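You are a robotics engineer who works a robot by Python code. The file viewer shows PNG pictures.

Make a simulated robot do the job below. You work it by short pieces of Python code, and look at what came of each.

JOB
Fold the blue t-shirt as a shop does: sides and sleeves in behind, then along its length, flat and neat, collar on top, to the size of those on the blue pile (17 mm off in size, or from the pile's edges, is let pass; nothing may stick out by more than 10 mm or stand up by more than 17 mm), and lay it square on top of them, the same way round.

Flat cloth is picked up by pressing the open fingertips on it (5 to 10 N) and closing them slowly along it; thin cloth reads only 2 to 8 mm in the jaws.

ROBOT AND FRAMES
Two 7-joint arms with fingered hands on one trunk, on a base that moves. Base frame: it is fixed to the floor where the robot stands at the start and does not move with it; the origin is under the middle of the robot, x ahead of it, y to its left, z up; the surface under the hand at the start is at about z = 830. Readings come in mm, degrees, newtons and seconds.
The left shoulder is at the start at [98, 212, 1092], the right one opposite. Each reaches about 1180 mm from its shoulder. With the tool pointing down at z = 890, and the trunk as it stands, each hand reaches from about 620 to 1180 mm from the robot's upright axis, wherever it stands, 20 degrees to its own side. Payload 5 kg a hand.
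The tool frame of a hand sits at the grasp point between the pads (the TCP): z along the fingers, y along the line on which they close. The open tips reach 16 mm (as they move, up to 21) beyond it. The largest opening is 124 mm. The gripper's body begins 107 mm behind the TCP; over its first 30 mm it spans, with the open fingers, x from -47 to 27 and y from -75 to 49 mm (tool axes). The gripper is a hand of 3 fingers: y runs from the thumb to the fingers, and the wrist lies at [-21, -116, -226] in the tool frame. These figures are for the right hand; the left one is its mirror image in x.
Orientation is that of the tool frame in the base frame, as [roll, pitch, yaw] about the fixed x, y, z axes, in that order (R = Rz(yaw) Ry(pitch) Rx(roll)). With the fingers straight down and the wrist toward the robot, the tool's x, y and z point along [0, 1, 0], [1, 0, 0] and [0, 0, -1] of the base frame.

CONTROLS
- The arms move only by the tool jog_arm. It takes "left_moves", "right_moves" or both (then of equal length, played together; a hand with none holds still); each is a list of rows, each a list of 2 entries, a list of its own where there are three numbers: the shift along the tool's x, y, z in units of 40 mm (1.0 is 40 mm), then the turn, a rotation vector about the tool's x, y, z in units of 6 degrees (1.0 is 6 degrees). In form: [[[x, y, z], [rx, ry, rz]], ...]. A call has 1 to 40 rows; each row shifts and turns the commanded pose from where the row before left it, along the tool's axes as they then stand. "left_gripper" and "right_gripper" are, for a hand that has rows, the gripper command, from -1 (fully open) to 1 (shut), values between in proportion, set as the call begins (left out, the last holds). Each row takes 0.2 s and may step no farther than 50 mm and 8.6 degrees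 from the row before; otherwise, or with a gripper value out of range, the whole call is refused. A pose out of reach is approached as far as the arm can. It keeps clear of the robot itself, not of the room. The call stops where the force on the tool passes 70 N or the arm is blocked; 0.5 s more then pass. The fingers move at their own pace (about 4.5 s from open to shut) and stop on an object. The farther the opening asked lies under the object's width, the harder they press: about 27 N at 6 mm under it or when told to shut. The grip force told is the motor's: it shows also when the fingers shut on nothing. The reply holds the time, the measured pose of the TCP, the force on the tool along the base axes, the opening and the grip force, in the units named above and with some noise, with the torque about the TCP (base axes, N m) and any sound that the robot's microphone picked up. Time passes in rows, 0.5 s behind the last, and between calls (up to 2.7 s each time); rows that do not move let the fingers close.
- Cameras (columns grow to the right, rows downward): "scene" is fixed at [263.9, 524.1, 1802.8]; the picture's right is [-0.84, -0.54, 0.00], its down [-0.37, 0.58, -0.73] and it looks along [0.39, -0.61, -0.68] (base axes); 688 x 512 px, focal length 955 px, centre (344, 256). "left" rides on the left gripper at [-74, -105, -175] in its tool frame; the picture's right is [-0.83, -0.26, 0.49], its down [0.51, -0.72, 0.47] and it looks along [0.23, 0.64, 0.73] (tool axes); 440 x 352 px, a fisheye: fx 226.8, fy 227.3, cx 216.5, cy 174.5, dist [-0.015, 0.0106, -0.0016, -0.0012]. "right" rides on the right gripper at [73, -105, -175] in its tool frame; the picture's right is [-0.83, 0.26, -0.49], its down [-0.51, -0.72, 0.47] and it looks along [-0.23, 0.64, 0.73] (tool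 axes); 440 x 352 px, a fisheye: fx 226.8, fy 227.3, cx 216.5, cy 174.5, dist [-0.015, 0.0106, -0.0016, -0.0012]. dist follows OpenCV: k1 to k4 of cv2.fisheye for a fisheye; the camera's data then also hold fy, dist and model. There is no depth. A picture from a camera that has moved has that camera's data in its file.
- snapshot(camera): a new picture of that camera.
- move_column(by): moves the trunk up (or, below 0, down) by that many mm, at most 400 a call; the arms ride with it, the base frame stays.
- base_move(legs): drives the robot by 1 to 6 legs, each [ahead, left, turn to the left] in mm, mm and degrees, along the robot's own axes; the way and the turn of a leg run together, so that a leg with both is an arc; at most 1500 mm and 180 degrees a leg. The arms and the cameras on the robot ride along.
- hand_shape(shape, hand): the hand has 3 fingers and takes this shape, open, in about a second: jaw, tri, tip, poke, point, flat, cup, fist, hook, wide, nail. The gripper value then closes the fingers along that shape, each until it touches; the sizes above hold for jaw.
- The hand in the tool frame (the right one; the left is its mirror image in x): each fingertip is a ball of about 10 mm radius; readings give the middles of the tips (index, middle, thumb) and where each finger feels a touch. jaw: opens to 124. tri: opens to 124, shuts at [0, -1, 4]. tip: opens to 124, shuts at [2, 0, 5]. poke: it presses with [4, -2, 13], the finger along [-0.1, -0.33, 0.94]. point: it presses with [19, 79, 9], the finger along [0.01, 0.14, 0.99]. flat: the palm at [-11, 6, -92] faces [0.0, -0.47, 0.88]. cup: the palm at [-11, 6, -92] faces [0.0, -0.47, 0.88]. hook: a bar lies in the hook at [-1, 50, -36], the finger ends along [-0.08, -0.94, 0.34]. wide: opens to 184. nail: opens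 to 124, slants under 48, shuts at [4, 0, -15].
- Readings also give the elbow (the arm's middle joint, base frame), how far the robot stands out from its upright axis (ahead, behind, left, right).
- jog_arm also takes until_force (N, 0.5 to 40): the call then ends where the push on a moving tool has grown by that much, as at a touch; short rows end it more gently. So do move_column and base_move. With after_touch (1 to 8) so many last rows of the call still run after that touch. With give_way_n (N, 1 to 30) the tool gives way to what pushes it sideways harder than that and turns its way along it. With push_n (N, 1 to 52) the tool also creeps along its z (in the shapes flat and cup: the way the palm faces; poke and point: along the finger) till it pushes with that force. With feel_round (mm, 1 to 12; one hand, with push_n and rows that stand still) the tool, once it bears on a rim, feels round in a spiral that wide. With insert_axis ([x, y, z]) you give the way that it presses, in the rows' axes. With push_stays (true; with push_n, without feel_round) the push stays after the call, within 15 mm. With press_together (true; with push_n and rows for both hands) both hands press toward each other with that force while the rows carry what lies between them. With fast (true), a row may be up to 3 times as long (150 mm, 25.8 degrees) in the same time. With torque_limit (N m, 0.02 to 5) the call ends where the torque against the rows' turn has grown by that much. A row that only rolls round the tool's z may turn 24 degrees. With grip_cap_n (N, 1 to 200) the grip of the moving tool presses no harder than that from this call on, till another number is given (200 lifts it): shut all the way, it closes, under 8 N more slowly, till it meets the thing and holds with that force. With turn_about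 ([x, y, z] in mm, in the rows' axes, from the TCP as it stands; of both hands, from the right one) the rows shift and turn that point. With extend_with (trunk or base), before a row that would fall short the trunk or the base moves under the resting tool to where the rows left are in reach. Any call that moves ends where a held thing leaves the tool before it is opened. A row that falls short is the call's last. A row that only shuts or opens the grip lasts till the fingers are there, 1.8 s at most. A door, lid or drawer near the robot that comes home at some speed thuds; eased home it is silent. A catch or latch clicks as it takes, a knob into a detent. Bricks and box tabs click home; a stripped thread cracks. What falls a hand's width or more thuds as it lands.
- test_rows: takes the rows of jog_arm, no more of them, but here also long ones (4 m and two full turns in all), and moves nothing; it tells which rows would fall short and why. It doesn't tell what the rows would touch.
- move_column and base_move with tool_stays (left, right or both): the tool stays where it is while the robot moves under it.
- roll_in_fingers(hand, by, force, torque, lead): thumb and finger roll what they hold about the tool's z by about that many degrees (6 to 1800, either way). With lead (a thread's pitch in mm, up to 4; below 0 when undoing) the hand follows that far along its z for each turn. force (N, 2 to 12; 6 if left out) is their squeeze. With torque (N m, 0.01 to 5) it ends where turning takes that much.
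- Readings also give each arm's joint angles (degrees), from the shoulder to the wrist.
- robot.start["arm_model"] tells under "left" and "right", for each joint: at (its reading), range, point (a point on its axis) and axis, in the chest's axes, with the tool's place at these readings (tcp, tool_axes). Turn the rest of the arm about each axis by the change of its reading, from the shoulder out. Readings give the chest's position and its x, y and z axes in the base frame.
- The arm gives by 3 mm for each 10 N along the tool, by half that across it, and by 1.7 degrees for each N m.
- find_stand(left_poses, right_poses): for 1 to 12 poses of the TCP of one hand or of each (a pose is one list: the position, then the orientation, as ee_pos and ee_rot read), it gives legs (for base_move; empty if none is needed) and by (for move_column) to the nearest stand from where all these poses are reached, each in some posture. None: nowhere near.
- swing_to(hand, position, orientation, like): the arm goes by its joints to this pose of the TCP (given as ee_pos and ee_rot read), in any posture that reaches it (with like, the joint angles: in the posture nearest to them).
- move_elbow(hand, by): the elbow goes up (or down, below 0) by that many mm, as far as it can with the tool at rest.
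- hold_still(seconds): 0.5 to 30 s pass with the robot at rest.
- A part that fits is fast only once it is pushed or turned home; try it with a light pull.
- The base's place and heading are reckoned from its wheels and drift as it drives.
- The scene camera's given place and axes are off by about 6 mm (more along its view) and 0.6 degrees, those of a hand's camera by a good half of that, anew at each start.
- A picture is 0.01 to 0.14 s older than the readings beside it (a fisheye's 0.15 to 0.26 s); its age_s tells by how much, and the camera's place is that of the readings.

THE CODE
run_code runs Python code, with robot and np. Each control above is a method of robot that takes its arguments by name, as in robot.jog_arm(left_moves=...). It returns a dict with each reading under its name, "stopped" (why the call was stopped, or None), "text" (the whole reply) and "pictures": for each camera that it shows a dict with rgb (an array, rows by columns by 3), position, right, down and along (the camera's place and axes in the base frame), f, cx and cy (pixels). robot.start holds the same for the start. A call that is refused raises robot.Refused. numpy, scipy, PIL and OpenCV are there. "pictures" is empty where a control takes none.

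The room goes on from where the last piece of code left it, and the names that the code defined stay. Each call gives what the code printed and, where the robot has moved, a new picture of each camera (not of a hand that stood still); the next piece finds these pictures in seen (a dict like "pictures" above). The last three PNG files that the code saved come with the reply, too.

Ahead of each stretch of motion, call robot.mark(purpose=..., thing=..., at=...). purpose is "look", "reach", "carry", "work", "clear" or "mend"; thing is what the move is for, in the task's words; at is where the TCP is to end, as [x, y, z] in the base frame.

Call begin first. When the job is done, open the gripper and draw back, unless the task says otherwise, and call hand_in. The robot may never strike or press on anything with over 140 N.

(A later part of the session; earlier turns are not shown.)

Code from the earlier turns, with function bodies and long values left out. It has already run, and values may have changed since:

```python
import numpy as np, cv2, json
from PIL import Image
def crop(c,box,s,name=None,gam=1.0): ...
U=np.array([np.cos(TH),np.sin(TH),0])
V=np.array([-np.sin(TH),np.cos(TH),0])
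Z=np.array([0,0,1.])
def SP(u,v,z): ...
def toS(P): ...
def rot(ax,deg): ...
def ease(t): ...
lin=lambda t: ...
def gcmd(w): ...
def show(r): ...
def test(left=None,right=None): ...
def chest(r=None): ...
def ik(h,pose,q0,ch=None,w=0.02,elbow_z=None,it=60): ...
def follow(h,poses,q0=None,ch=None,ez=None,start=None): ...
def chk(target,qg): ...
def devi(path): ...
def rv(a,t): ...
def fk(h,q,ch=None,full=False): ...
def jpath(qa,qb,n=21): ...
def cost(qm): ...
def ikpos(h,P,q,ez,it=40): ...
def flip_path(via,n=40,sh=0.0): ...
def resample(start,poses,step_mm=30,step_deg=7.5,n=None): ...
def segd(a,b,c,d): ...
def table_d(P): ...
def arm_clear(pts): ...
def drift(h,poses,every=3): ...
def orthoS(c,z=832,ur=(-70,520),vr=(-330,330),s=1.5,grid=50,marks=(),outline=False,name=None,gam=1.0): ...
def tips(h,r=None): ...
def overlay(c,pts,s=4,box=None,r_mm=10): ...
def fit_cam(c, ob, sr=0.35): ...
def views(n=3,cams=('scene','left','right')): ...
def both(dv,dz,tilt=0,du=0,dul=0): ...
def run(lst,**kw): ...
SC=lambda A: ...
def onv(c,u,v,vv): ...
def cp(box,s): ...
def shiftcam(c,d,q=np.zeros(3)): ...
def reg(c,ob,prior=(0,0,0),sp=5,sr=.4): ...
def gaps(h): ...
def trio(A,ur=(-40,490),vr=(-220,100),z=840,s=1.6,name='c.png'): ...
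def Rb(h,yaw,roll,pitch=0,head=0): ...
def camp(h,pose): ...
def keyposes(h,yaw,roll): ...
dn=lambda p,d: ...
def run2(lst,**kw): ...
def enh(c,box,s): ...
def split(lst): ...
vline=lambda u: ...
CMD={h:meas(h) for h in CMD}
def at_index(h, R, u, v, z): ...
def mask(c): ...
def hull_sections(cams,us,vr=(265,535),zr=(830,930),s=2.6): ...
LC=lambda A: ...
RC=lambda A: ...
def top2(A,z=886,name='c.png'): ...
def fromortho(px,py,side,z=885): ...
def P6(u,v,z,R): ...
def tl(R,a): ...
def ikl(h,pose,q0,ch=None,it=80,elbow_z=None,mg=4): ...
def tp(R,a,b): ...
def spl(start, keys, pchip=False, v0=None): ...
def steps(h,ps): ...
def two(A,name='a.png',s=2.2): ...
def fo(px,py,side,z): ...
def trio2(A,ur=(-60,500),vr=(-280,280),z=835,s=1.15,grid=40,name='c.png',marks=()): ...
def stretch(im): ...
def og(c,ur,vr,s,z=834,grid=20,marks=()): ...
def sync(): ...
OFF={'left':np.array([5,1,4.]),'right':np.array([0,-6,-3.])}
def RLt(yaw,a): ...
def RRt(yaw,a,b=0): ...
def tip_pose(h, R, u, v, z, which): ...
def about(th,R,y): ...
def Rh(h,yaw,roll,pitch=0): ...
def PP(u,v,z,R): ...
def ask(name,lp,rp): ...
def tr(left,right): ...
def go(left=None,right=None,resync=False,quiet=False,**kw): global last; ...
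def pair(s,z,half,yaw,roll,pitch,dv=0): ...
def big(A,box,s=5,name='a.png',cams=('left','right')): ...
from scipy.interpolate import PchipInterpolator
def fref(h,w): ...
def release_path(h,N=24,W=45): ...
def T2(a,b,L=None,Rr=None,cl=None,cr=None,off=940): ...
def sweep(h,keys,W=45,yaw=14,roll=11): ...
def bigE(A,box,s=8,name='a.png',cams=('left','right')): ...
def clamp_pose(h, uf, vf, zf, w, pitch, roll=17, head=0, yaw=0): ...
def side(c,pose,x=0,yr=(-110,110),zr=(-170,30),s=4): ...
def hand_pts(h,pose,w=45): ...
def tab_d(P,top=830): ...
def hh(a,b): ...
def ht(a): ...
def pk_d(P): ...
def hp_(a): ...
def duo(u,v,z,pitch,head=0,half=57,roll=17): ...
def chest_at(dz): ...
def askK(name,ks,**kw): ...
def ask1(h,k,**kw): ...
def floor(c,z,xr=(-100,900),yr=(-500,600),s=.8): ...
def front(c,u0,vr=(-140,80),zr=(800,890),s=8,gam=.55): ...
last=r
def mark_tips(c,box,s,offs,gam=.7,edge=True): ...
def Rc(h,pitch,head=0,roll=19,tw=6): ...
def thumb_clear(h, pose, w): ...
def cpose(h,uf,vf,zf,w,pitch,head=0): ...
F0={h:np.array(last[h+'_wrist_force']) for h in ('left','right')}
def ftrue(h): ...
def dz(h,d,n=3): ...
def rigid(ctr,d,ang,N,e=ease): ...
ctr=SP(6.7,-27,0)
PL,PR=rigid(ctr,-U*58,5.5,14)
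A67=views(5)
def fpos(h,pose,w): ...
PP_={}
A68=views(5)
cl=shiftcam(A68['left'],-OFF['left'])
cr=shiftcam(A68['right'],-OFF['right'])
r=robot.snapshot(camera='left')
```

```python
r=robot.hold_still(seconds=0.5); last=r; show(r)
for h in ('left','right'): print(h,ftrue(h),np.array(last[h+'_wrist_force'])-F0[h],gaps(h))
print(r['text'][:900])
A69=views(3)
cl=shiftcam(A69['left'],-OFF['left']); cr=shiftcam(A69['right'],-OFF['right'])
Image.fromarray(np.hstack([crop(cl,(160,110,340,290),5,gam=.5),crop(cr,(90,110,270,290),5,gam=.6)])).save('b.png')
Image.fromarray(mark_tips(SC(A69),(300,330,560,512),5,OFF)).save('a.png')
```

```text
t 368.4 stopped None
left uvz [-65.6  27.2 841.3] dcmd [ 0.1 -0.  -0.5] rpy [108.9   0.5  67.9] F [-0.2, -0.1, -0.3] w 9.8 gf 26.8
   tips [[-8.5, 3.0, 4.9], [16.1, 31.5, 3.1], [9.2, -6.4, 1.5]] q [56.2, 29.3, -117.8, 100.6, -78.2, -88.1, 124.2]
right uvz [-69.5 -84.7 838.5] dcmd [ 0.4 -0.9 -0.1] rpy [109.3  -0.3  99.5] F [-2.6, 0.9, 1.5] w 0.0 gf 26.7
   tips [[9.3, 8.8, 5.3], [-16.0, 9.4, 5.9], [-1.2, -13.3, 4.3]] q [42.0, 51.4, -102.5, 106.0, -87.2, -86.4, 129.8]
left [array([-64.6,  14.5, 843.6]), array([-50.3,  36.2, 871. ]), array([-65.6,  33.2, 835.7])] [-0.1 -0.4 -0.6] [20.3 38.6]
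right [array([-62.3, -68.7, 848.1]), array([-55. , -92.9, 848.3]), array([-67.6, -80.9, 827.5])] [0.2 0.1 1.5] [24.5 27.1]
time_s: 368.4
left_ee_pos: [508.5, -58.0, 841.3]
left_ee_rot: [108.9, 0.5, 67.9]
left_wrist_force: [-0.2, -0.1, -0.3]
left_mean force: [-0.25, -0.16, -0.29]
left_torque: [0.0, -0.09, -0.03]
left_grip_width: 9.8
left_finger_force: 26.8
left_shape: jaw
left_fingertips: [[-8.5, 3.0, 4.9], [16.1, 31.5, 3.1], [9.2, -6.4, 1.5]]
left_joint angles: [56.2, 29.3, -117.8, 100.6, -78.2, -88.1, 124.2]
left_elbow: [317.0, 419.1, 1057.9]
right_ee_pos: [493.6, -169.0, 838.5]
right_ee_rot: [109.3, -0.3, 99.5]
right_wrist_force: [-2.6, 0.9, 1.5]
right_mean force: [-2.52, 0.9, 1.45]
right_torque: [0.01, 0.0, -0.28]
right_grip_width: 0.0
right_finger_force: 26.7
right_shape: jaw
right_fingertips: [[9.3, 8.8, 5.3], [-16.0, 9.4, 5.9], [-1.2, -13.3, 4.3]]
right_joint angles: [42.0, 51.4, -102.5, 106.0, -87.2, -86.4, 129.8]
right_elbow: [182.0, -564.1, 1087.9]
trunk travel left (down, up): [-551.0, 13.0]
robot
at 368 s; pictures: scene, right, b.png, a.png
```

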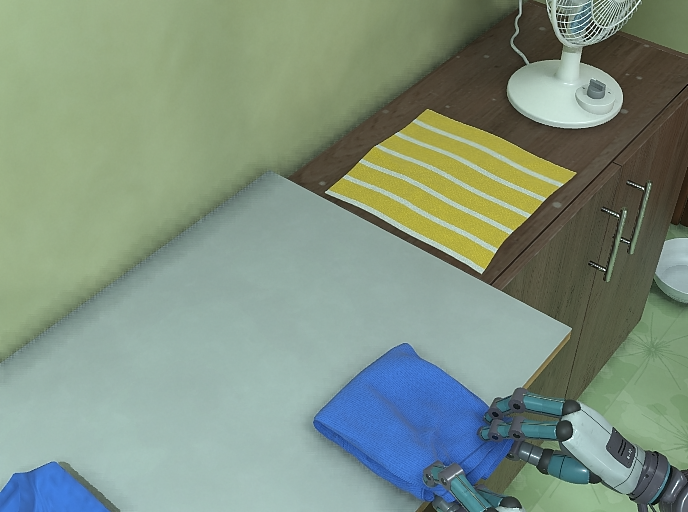

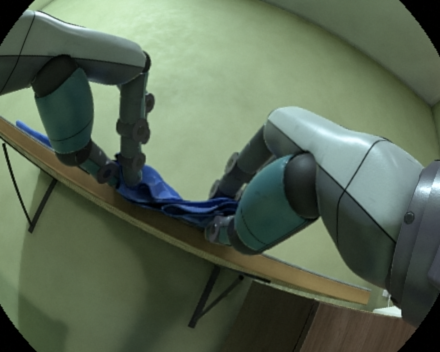

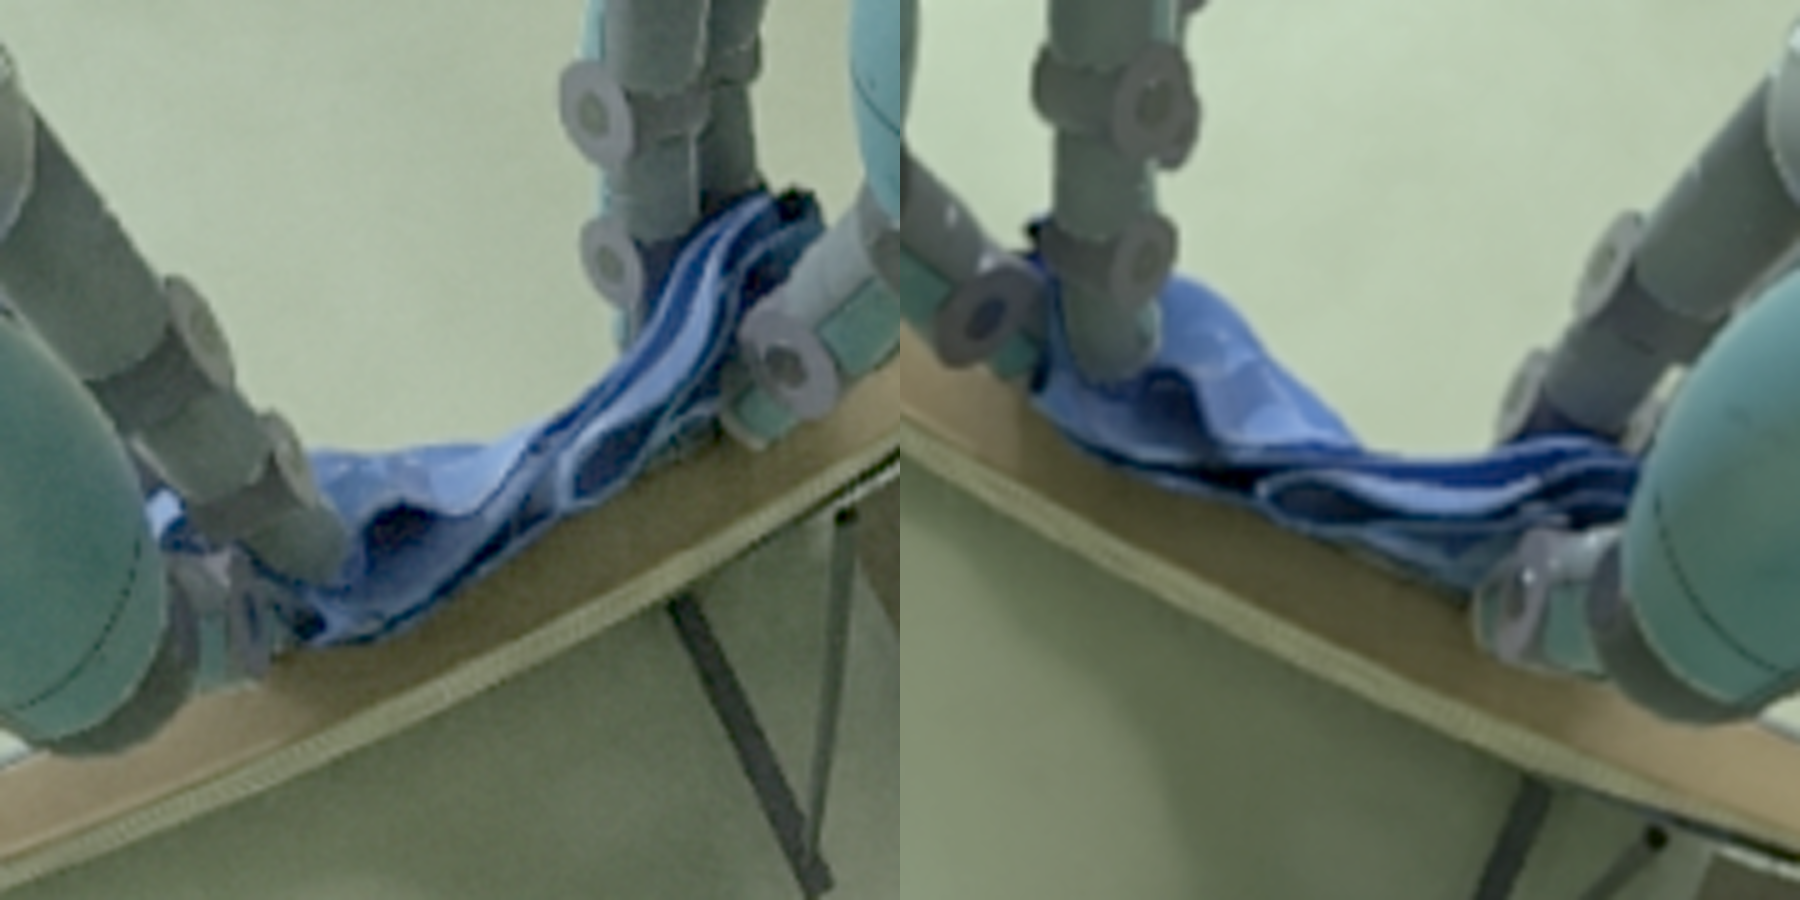

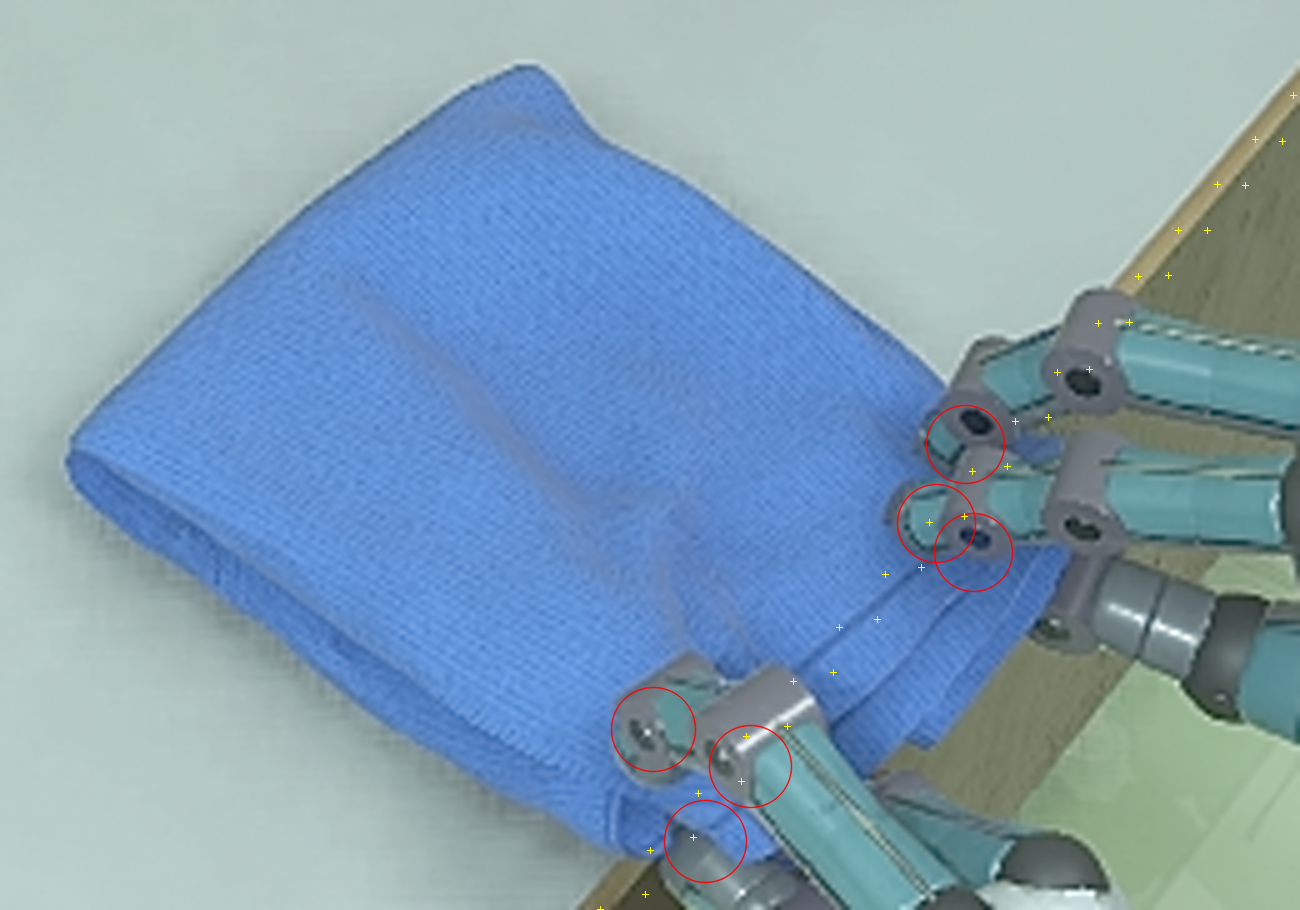

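```python
robot.mark(purpose='mend',thing='open end of the folded blue t-shirt',at=CMD['left'][0].tolist())
go([CMD['left']]*6,left_gripper=gcmd(42))
print(ftrue('left'),gaps('left'))
A70=views(3)
cl=shiftcam(A70['left'],-OFF['left']); cr=shiftcam(A70['right'],-OFF['right'])
Image.fromarray(np.hstack([crop(cl,(160,110,340,290),5,gam=.5),crop(cr,(70,100,250,280),5,gam=.6)])).save('b.png')
Image.fromarray(mark_tips(SC(A70),(300,330,560,512),5,OFF)).save('a.png')
```

```text
t 370.4 stopped None
left uvz [-65.4  27.2 841.3] dcmd [ 0.3 -0.  -0.5] rpy [108.9   0.6  67.8] F [0.2, 0.2, -0.4] w 42.6 gf 0.1
   tips [[-7.5, 29.5, 4.7], [15.6, 32.1, 4.8], [0.4, -31.8, 3.4]] q [56.2, 29.4, -117.8, 100.6, -78.2, -88.1, 124.2]
right uvz [-69.5 -84.8 838.5] dcmd [ 0.4 -1.  -0.1] rpy [109.3  -0.3  99.5] F [-2.7, 0.7, 1.5] w 0.0 gf 26.8
   tips [[9.3, 8.8, 5.3], [-16.0, 9.4, 5.9], [-1.2, -13.3, 4.3]] q [42.0, 51.4, -102.5, 106.0, -87.2, -86.4, 129.8]
[array([-56. ,  13.3, 868.8]), array([-48.5,  35.2, 870.9]), array([-74.1,  26.3, 811.1])] [61.8 65.7]
at 370 s; pictures: scene, left, b.png, a.png
```

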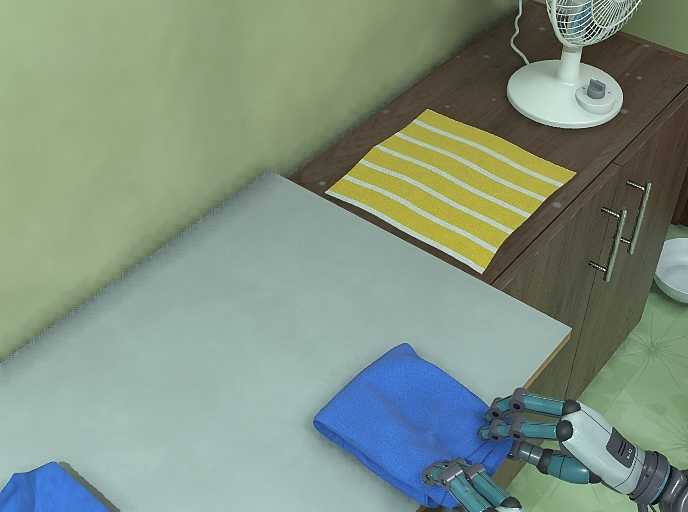

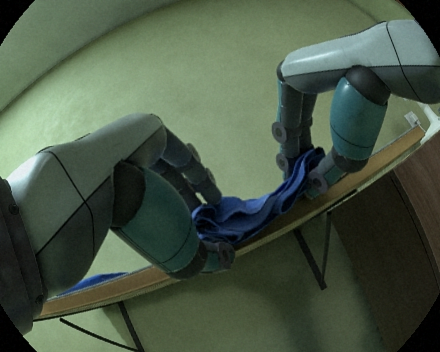

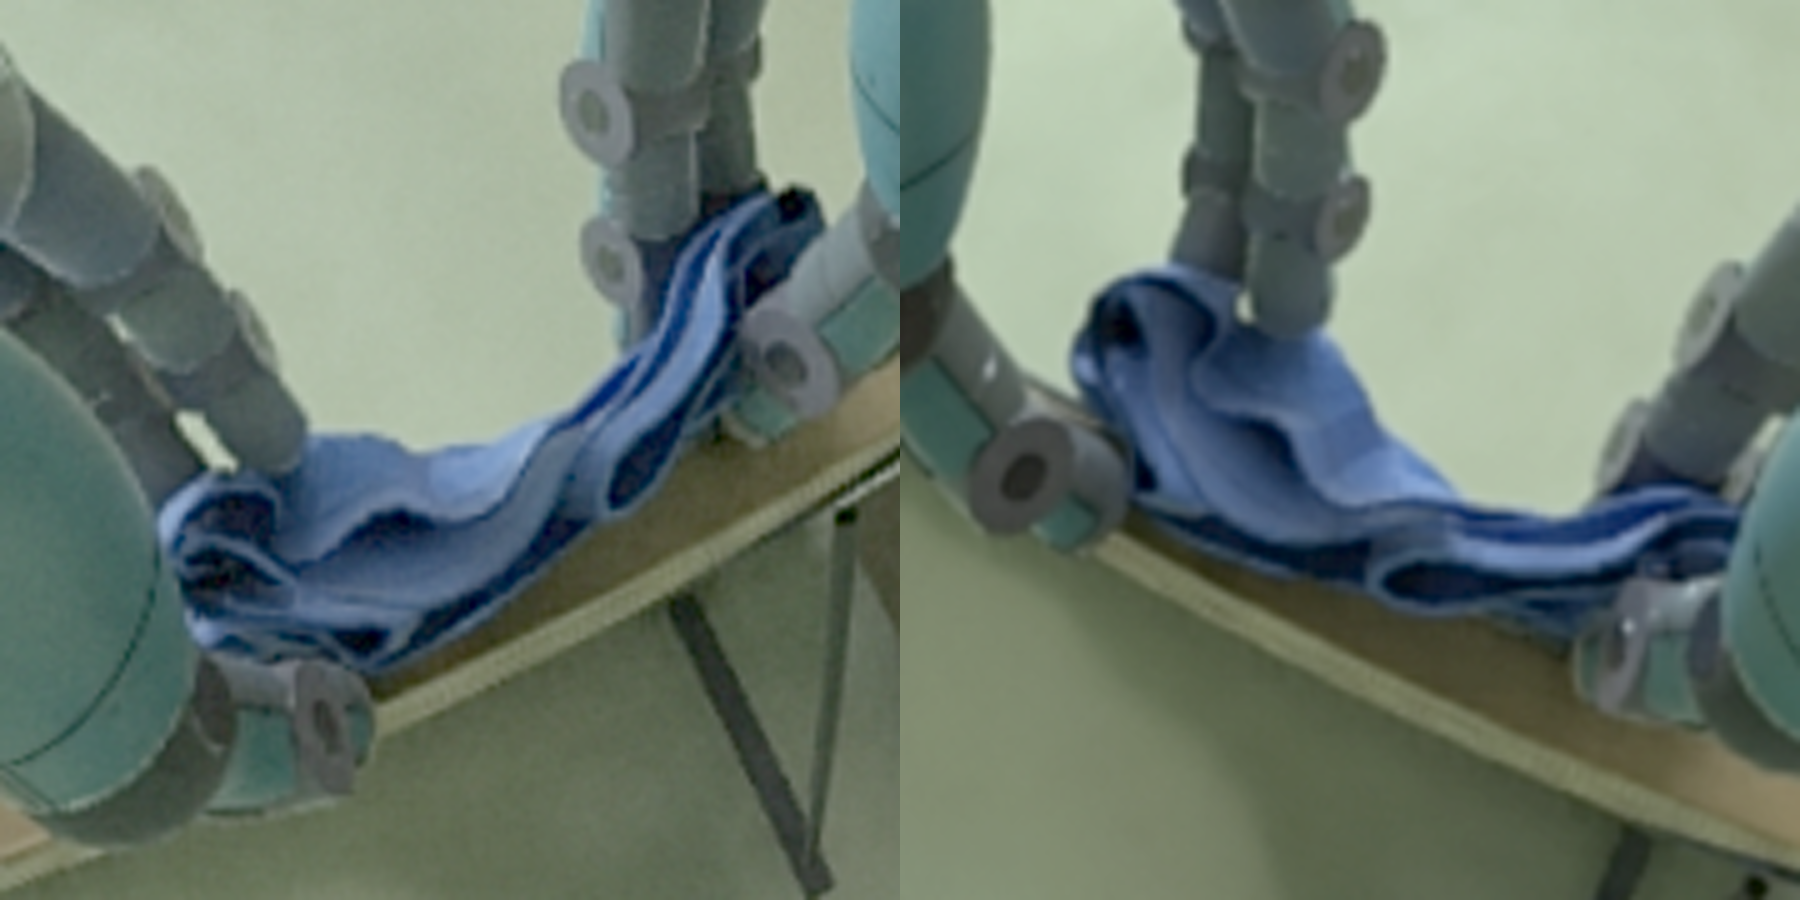

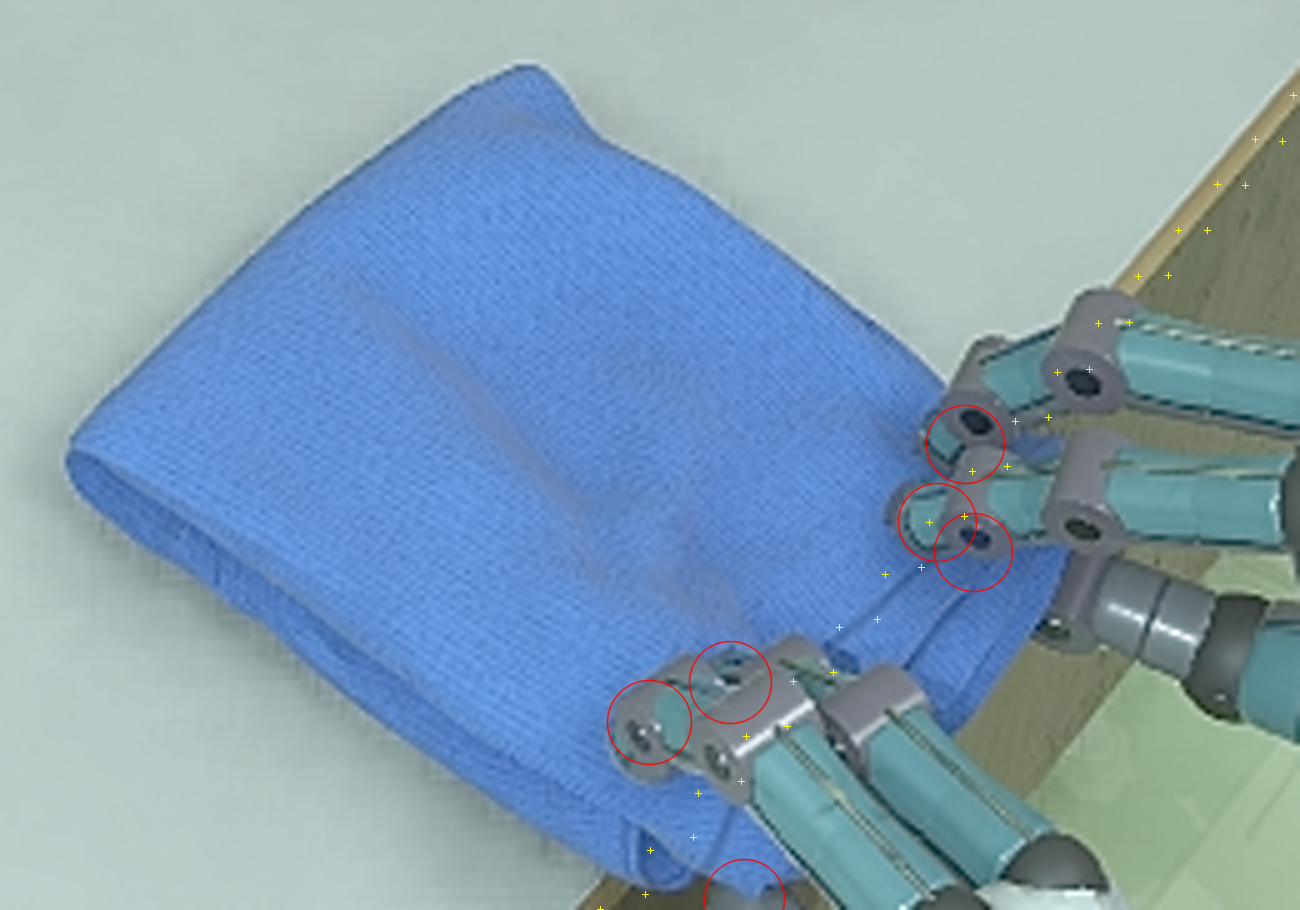

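```python
Image.fromarray(np.hstack([front(cr,-80,vr=(-60,70),zr=(800,890),s=7),front(cl,-80,vr=(-60,70),zr=(800,890),s=7)])).save('a.png')
Image.fromarray(og(SC(A70),(-100,140),(-150,80),4,z=848)).save('b.png')
```

```text
at 370 s; pictures: a.png, b.png
```

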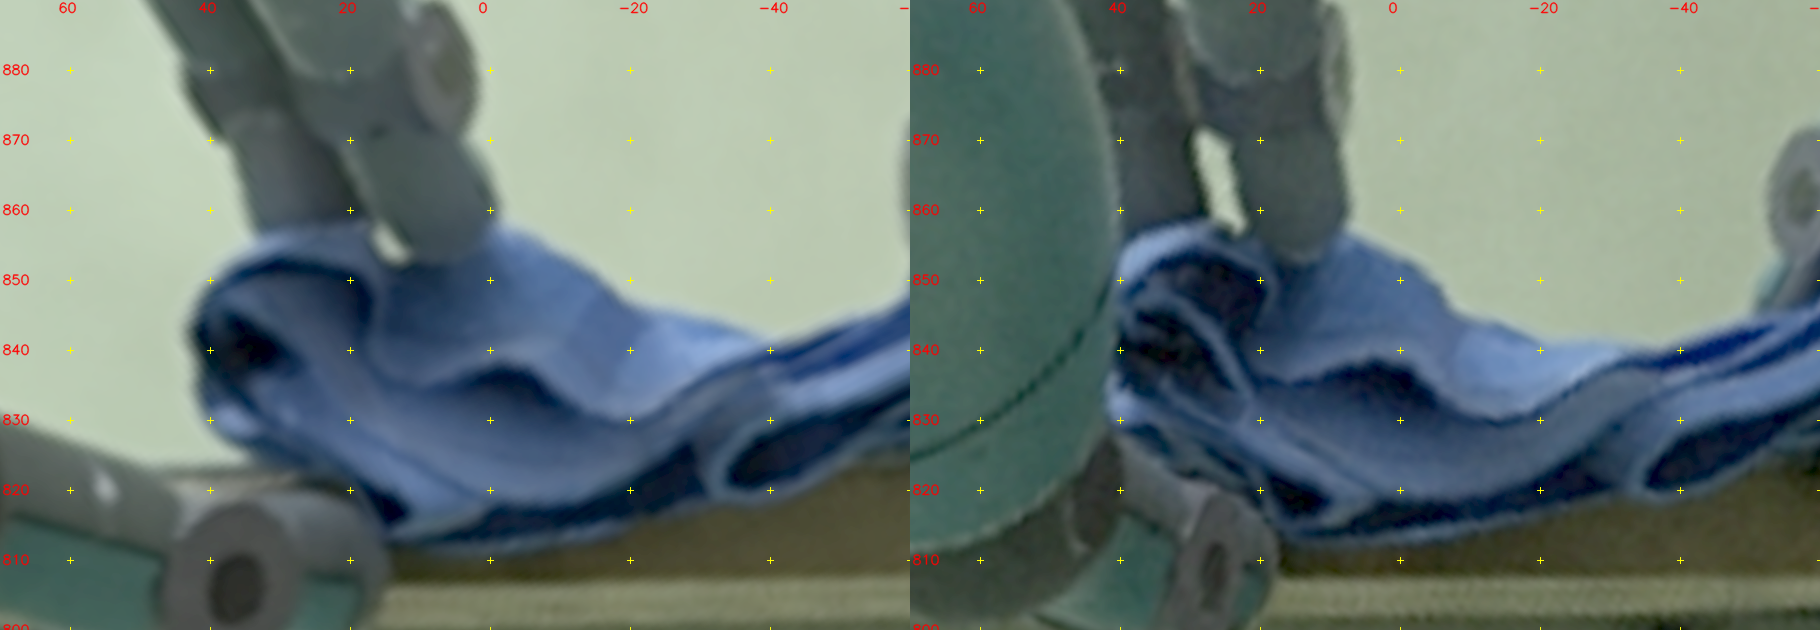

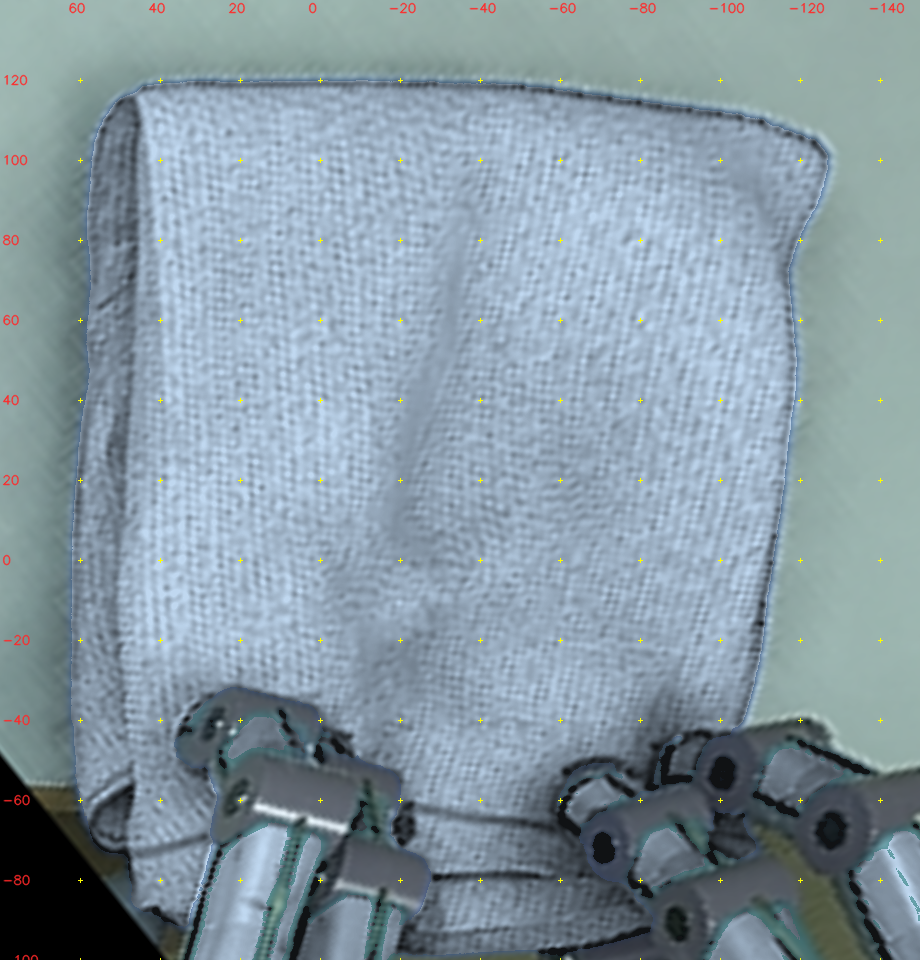

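```python
p,R=CMD['left']
PL=[(p+V*5*ease(min(i/6,1))+U*1*min(i/6,1),R) for i in range(1,12)]
robot.mark(purpose='mend',thing='open end of the folded blue t-shirt',at=PL[-1][0].tolist())
go(PL,left_gripper=1)
print(ftrue('left'),gaps('left'))
A71=views(3)
cl=shiftcam(A71['left'],-OFF['left']); cr=shiftcam(A71['right'],-OFF['right'])
Image.fromarray(np.hstack([crop(cl,(160,110,340,290),5,gam=.5),crop(cr,(70,100,250,280),5,gam=.6)])).save('b.png')
Image.fromarray(og(SC(A71),(-100,140),(-150,80),4,z=848)).save('a.png')
```

```text
t 374.6 stopped None
left uvz [-64.8  32.3 841.8] dcmd [-0.1  0.1  0. ] rpy [108.9   0.5  67.7] F [-0.2, -0.9, 2.2] w 0.0 gf 27.1
   tips [[-8.4, 4.6, 4.7], [16.2, 3.3, 5.6], [1.1, -13.0, 5.6]] q [56.3, 29.9, -117.8, 100.7, -78.4, -87.9, 124.5]
right uvz [-69.6 -84.8 838.6] dcmd [ 0.3 -1.   0. ] rpy [109.3  -0.3  99.5] F [-2.6, 0.7, 1.4] w 0.0 gf 27.3
   tips [[9.3, 8.8, 5.3], [-16.0, 9.4, 5.9], [-1.2, -13.3, 4.3]] q [42.0, 51.4, -102.5, 106.0, -87.2, -86.4, 129.8]
[array([-63.5,  19.6, 845.7]), array([-56.,  43., 844.]), array([-65.5,  29.9, 828.7])] [20.  22.2]
at 376 s; pictures: scene, left, b.png, a.png
```

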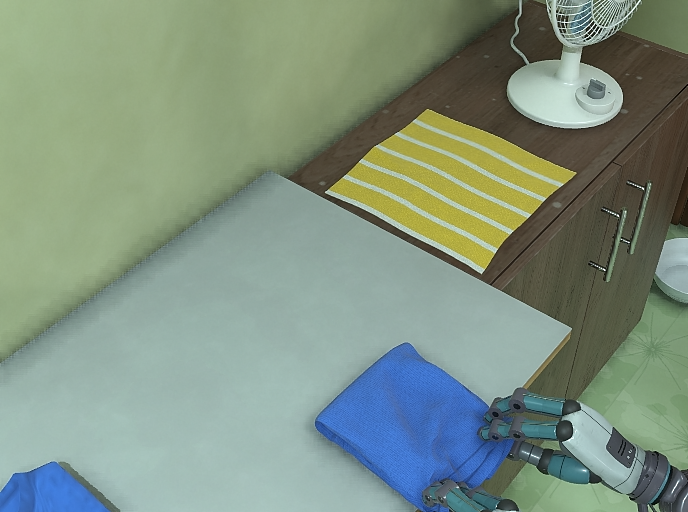

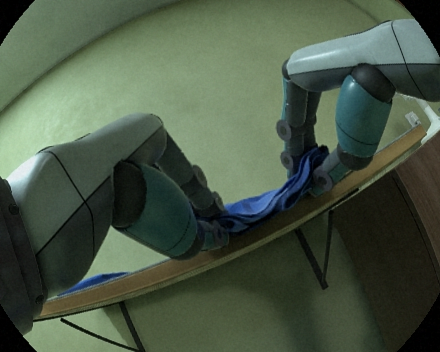

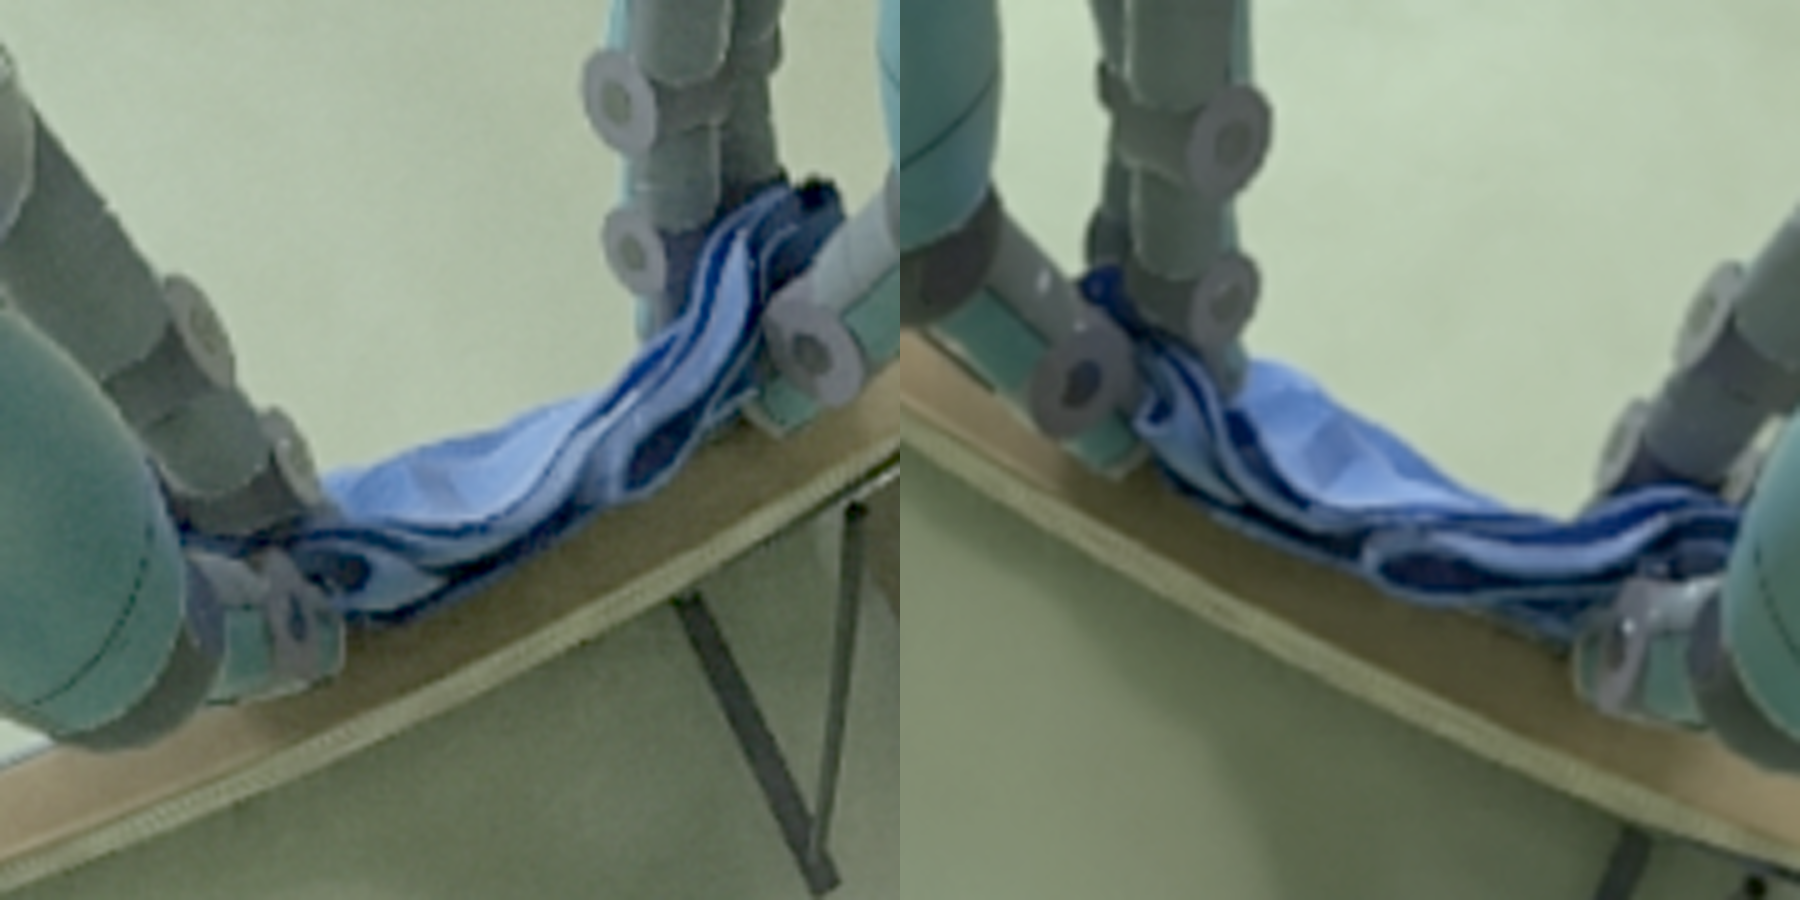

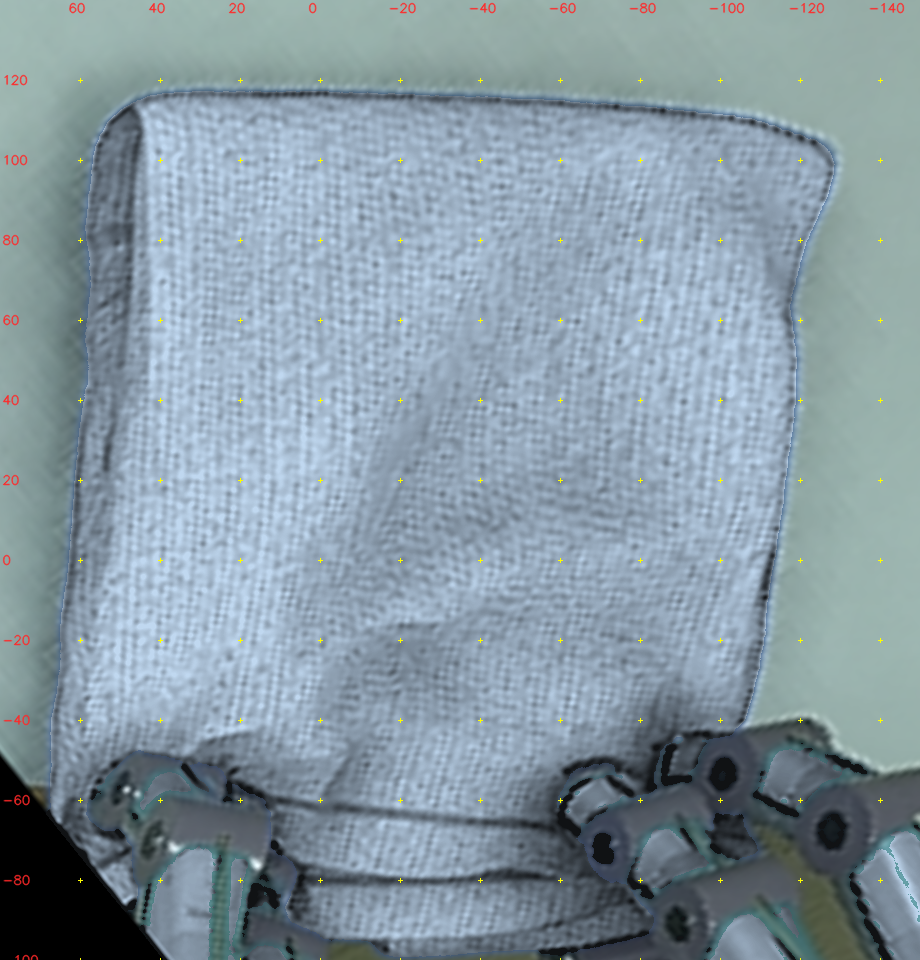

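```python
OFFe={k:v.copy() for k,v in OFF.items()}; OFFp={'left':np.array([2.,1,3]),'right':np.array([0.,-6,-2])}
SV=lambda d:d[0]*U+d[1]*V+d[2]*Z
Pt={h:CMD[h][0]-SV(OFFe[h]) for h in CMD}; M0=(Pt['left']+Pt['right'])/2; print(toS(M0),{h:toS(Pt[h]) for h in Pt})
GA={h:(Pt[h]-M0,CMD[h][1].copy()) for h in Pt}
def both(u,v,z,pitch,head=0,b=1,tilt=0,wide=0):
    Q_=rot(Z,head)@rot(U,tilt)@rot(V,-(pitch-70)); out=[]
    for h,sg in (('left',1),('right',-1)):
        out.append((SP(u,v,z)+Q_@(GA[h][0]+V*sg*wide/2)+SV(OFFe[h]*(1-b)+OFFp[h]*b),Q_@GA[h][1]))
    return out
from scipy.interpolate import CubicSpline
def bpath(keys,pchip=False):
    ts=[k[0] for k in keys]; X=np.array([k[1:] for k in keys],float)
    f=PchipInterpolator([-1e-3]+ts+[ts[-1]+1e-3],np.vstack([X[0],X,X[-1]])) if pchip else CubicSpline(ts,X,bc_type='clamped')
    xs=[f(i) for i in range(1,ts[-1]+1)]; ps=[both(*x) for x in xs]
    return [p[0] for p in ps],[p[1] for p in ps],np.array(xs)
m=toS(M0)
KL=[(0,*m,70,0,0),(6,-58,m[1],885,61,0,.1),(11,-22,-24,950,46,0,.3),(16,35,-14,1010,28,0,.5),(21,82,22,1066,11,-1,.7),(27,102,150,1104,1,-3,1),(33,108,315,1106,0,-5,1),(40,110,394,1095,0,-5.5,1)]
PL,PR,xs=bpath(KL); CH=chest()
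print(steps('left',PL),steps('right',PR)); print(xs[::3].round(0))
drift('left',PL,6); drift('right',PR,4); test(PL,PR)
```

```text
[-67.3 -24.8 842.2] {'left': array([-66.6,  29.2, 842.8]), 'right': array([-68. , -78.9, 841.6])}
(29.1, 3.7) (29.1, 3.7)
[[ -67.  -25.  844.   70.    0.    0.]
 [ -64.  -25.  863.   66.    0.    0.]
 [ -53.  -25.  897.   58.   -0.    0.]
 [ -31.  -25.  937.   49.   -0.    0.]
 [  -0.  -22.  975.   39.    0.    0.]
 [  35.  -14. 1010.   28.    0.    0.]
 [  66.    1. 1045.   17.   -0.    1.]
 [  88.   37. 1075.    8.   -1.    1.]
 [  98.   98. 1096.    3.   -2.    1.]
 [ 103.  178. 1106.    0.   -3.    1.]
 [ 107.  264. 1108.   -0.   -4.    1.]
 [ 109.  336. 1104.    0.   -5.    1.]
 [ 110.  379. 1098.    0.   -5.    1.]
 [ 110.  394. 1095.    0.   -6.    1.]]
left 0 [  56.   30. -118.  101.  -78.  -88.  124.] err 0 elbow [ 316.  424. 1061.] clear 247
left 6 [  62.   35. -114.  115.  -63.  -81.  117.] err 0 elbow [ 331.  456. 1103.] clear 248
left 12 [  74.   38. -106.  125.  -28.  -71.  109.] err 0 elbow [ 368.  481. 1187.] clear 288
left 18 [  91.   40. -101.  121.   18.  -58.   97.] err 0 elbow [ 399.  491. 1305.] clear 385
left 24 [ 105.   47. -105.  113.   55.  -46.   74.] err 0 elbow [ 367.  537. 1391.] clear 471
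left 30 [ 109.   59. -108.  105.   81.  -39.   41.] err 0 elbow [ 287.  605. 1402.] clear 490
left 36 [ 107.   65. -107.   97.   96.  -39.   17.] err 0 elbow [ 245.  632. 1387.] clear 480
left 39 [ 107.   66. -106.   95.   98.  -39.   15.] err 0 elbow [ 241.  634. 1385.] clear 477
right 0 [  42.   52. -103.  106.  -87.  -86.  130.] err 0 elbow [ 182. -565. 1090.] clear 254
right 4 [  44.   56. -102.  114.  -80.  -81.  127.] err 0 elbow [ 179. -586. 1117.] clear 252
right 8 [ 50.  61. -99. 125. -63. -72. 121.] err 0 elbow [ 180. -614. 1165.] clear 260
right 12 [ 60.  65. -94. 132. -36. -63. 111.] err 0 elbow [ 194. -629. 1215.] clear 289
right 16 [ 74.  64. -91. 131.  -1. -58.  98.] err 0 elbow [ 231. -626. 1260.] clear 347
right 20 [ 85.  58. -89. 126.  29. -61.  88.] err 0 elbow [ 289. -599. 1296.] clear 419
right 24 [ 90.  47. -88. 119.  43. -68.  87.] err 0 elbow [ 361. -539. 1311.] clear 468
right 28 [ 92.  33. -87. 111.  46. -75.  92.] err 0 elbow [ 430. -445. 1312.] clear 484
right 32 [ 92.  20. -87. 102.  44. -78.  96.] err 0 elbow [ 472. -343. 1308.] clear 478
right 36 [ 92.  12. -88.  95.  43. -79.  97.] err 0 elbow [ 485. -280. 1303.] clear 474
right 39 [ 92.  11. -88.  93.  43. -79.  97.] err 0 elbow [ 487. -265. 1302.] clear 472
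every row is in reach
left fingertips at the last pose, as now bent (base frame): [[736.0, 333.0, 1094.0], [742.0, 356.0, 1087.0], [721.0, 348.0, 1091.0]]
right fingertips at the last pose, as now bent (base frame): [[719.0, 240.0, 1091.0], [716.0, 216.0, 1084.0], [696.0, 232.0, 1089.0]]
at 376 s; pictures: scene
```

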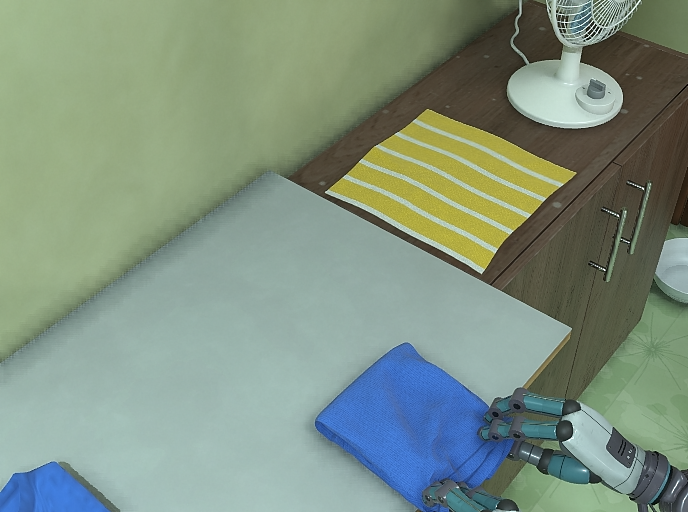

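```python
robot.mark(purpose='carry',thing='folded blue t-shirt',at=PR[-1][0].tolist())
go(PL,PR); OFF.update({k:v.copy() for k,v in OFFp.items()})
for h in ('left','right'): print(h,ftrue(h),gaps(h))
A72=views(4); two(A72)
```

```text
t 384.6 stopped None
left uvz [ 119.3  448.7 1096.2] dcmd [ 1.3 -0.1 -1.3] rpy [178.4  15.7  73.7] F [-0.4, -0.3, 0.0] w 0.0 gf 26.6
   tips [[-9.3, 3.8, 4.9], [15.5, 3.0, 5.8], [1.1, -13.0, 5.6]] q [106.3, 65.8, -106.3, 95.3, 98.2, -38.6, 14.6]
right uvz [ 105.1  334.1 1093.5] dcmd [ 1.1 -0.3  0. ] rpy [178.4 -14.3  83.8] F [-0.7, 0.2, -0.5] w 0.0 gf 27.7
   tips [[8.1, 7.3, 5.5], [-16.1, 7.2, 5.0], [-2.4, -13.1, 3.6]] q [92.1, 10.6, -88.6, 93.4, 43.3, -78.4, 97.8]
left [array([ 119.2,  436.9, 1091.1]), array([ 122.8,  460.3, 1083.5]), array([ 104.5,  449.6, 1087.2])] [19.8 21.5]
right [array([ 112.7,  349.2, 1092.4]), array([ 112.3,  325.6, 1086.9]), array([  92.1,  338.9, 1091.1])] [23.  24.5]
at 385 s; pictures: scene, right, left, a.png
```

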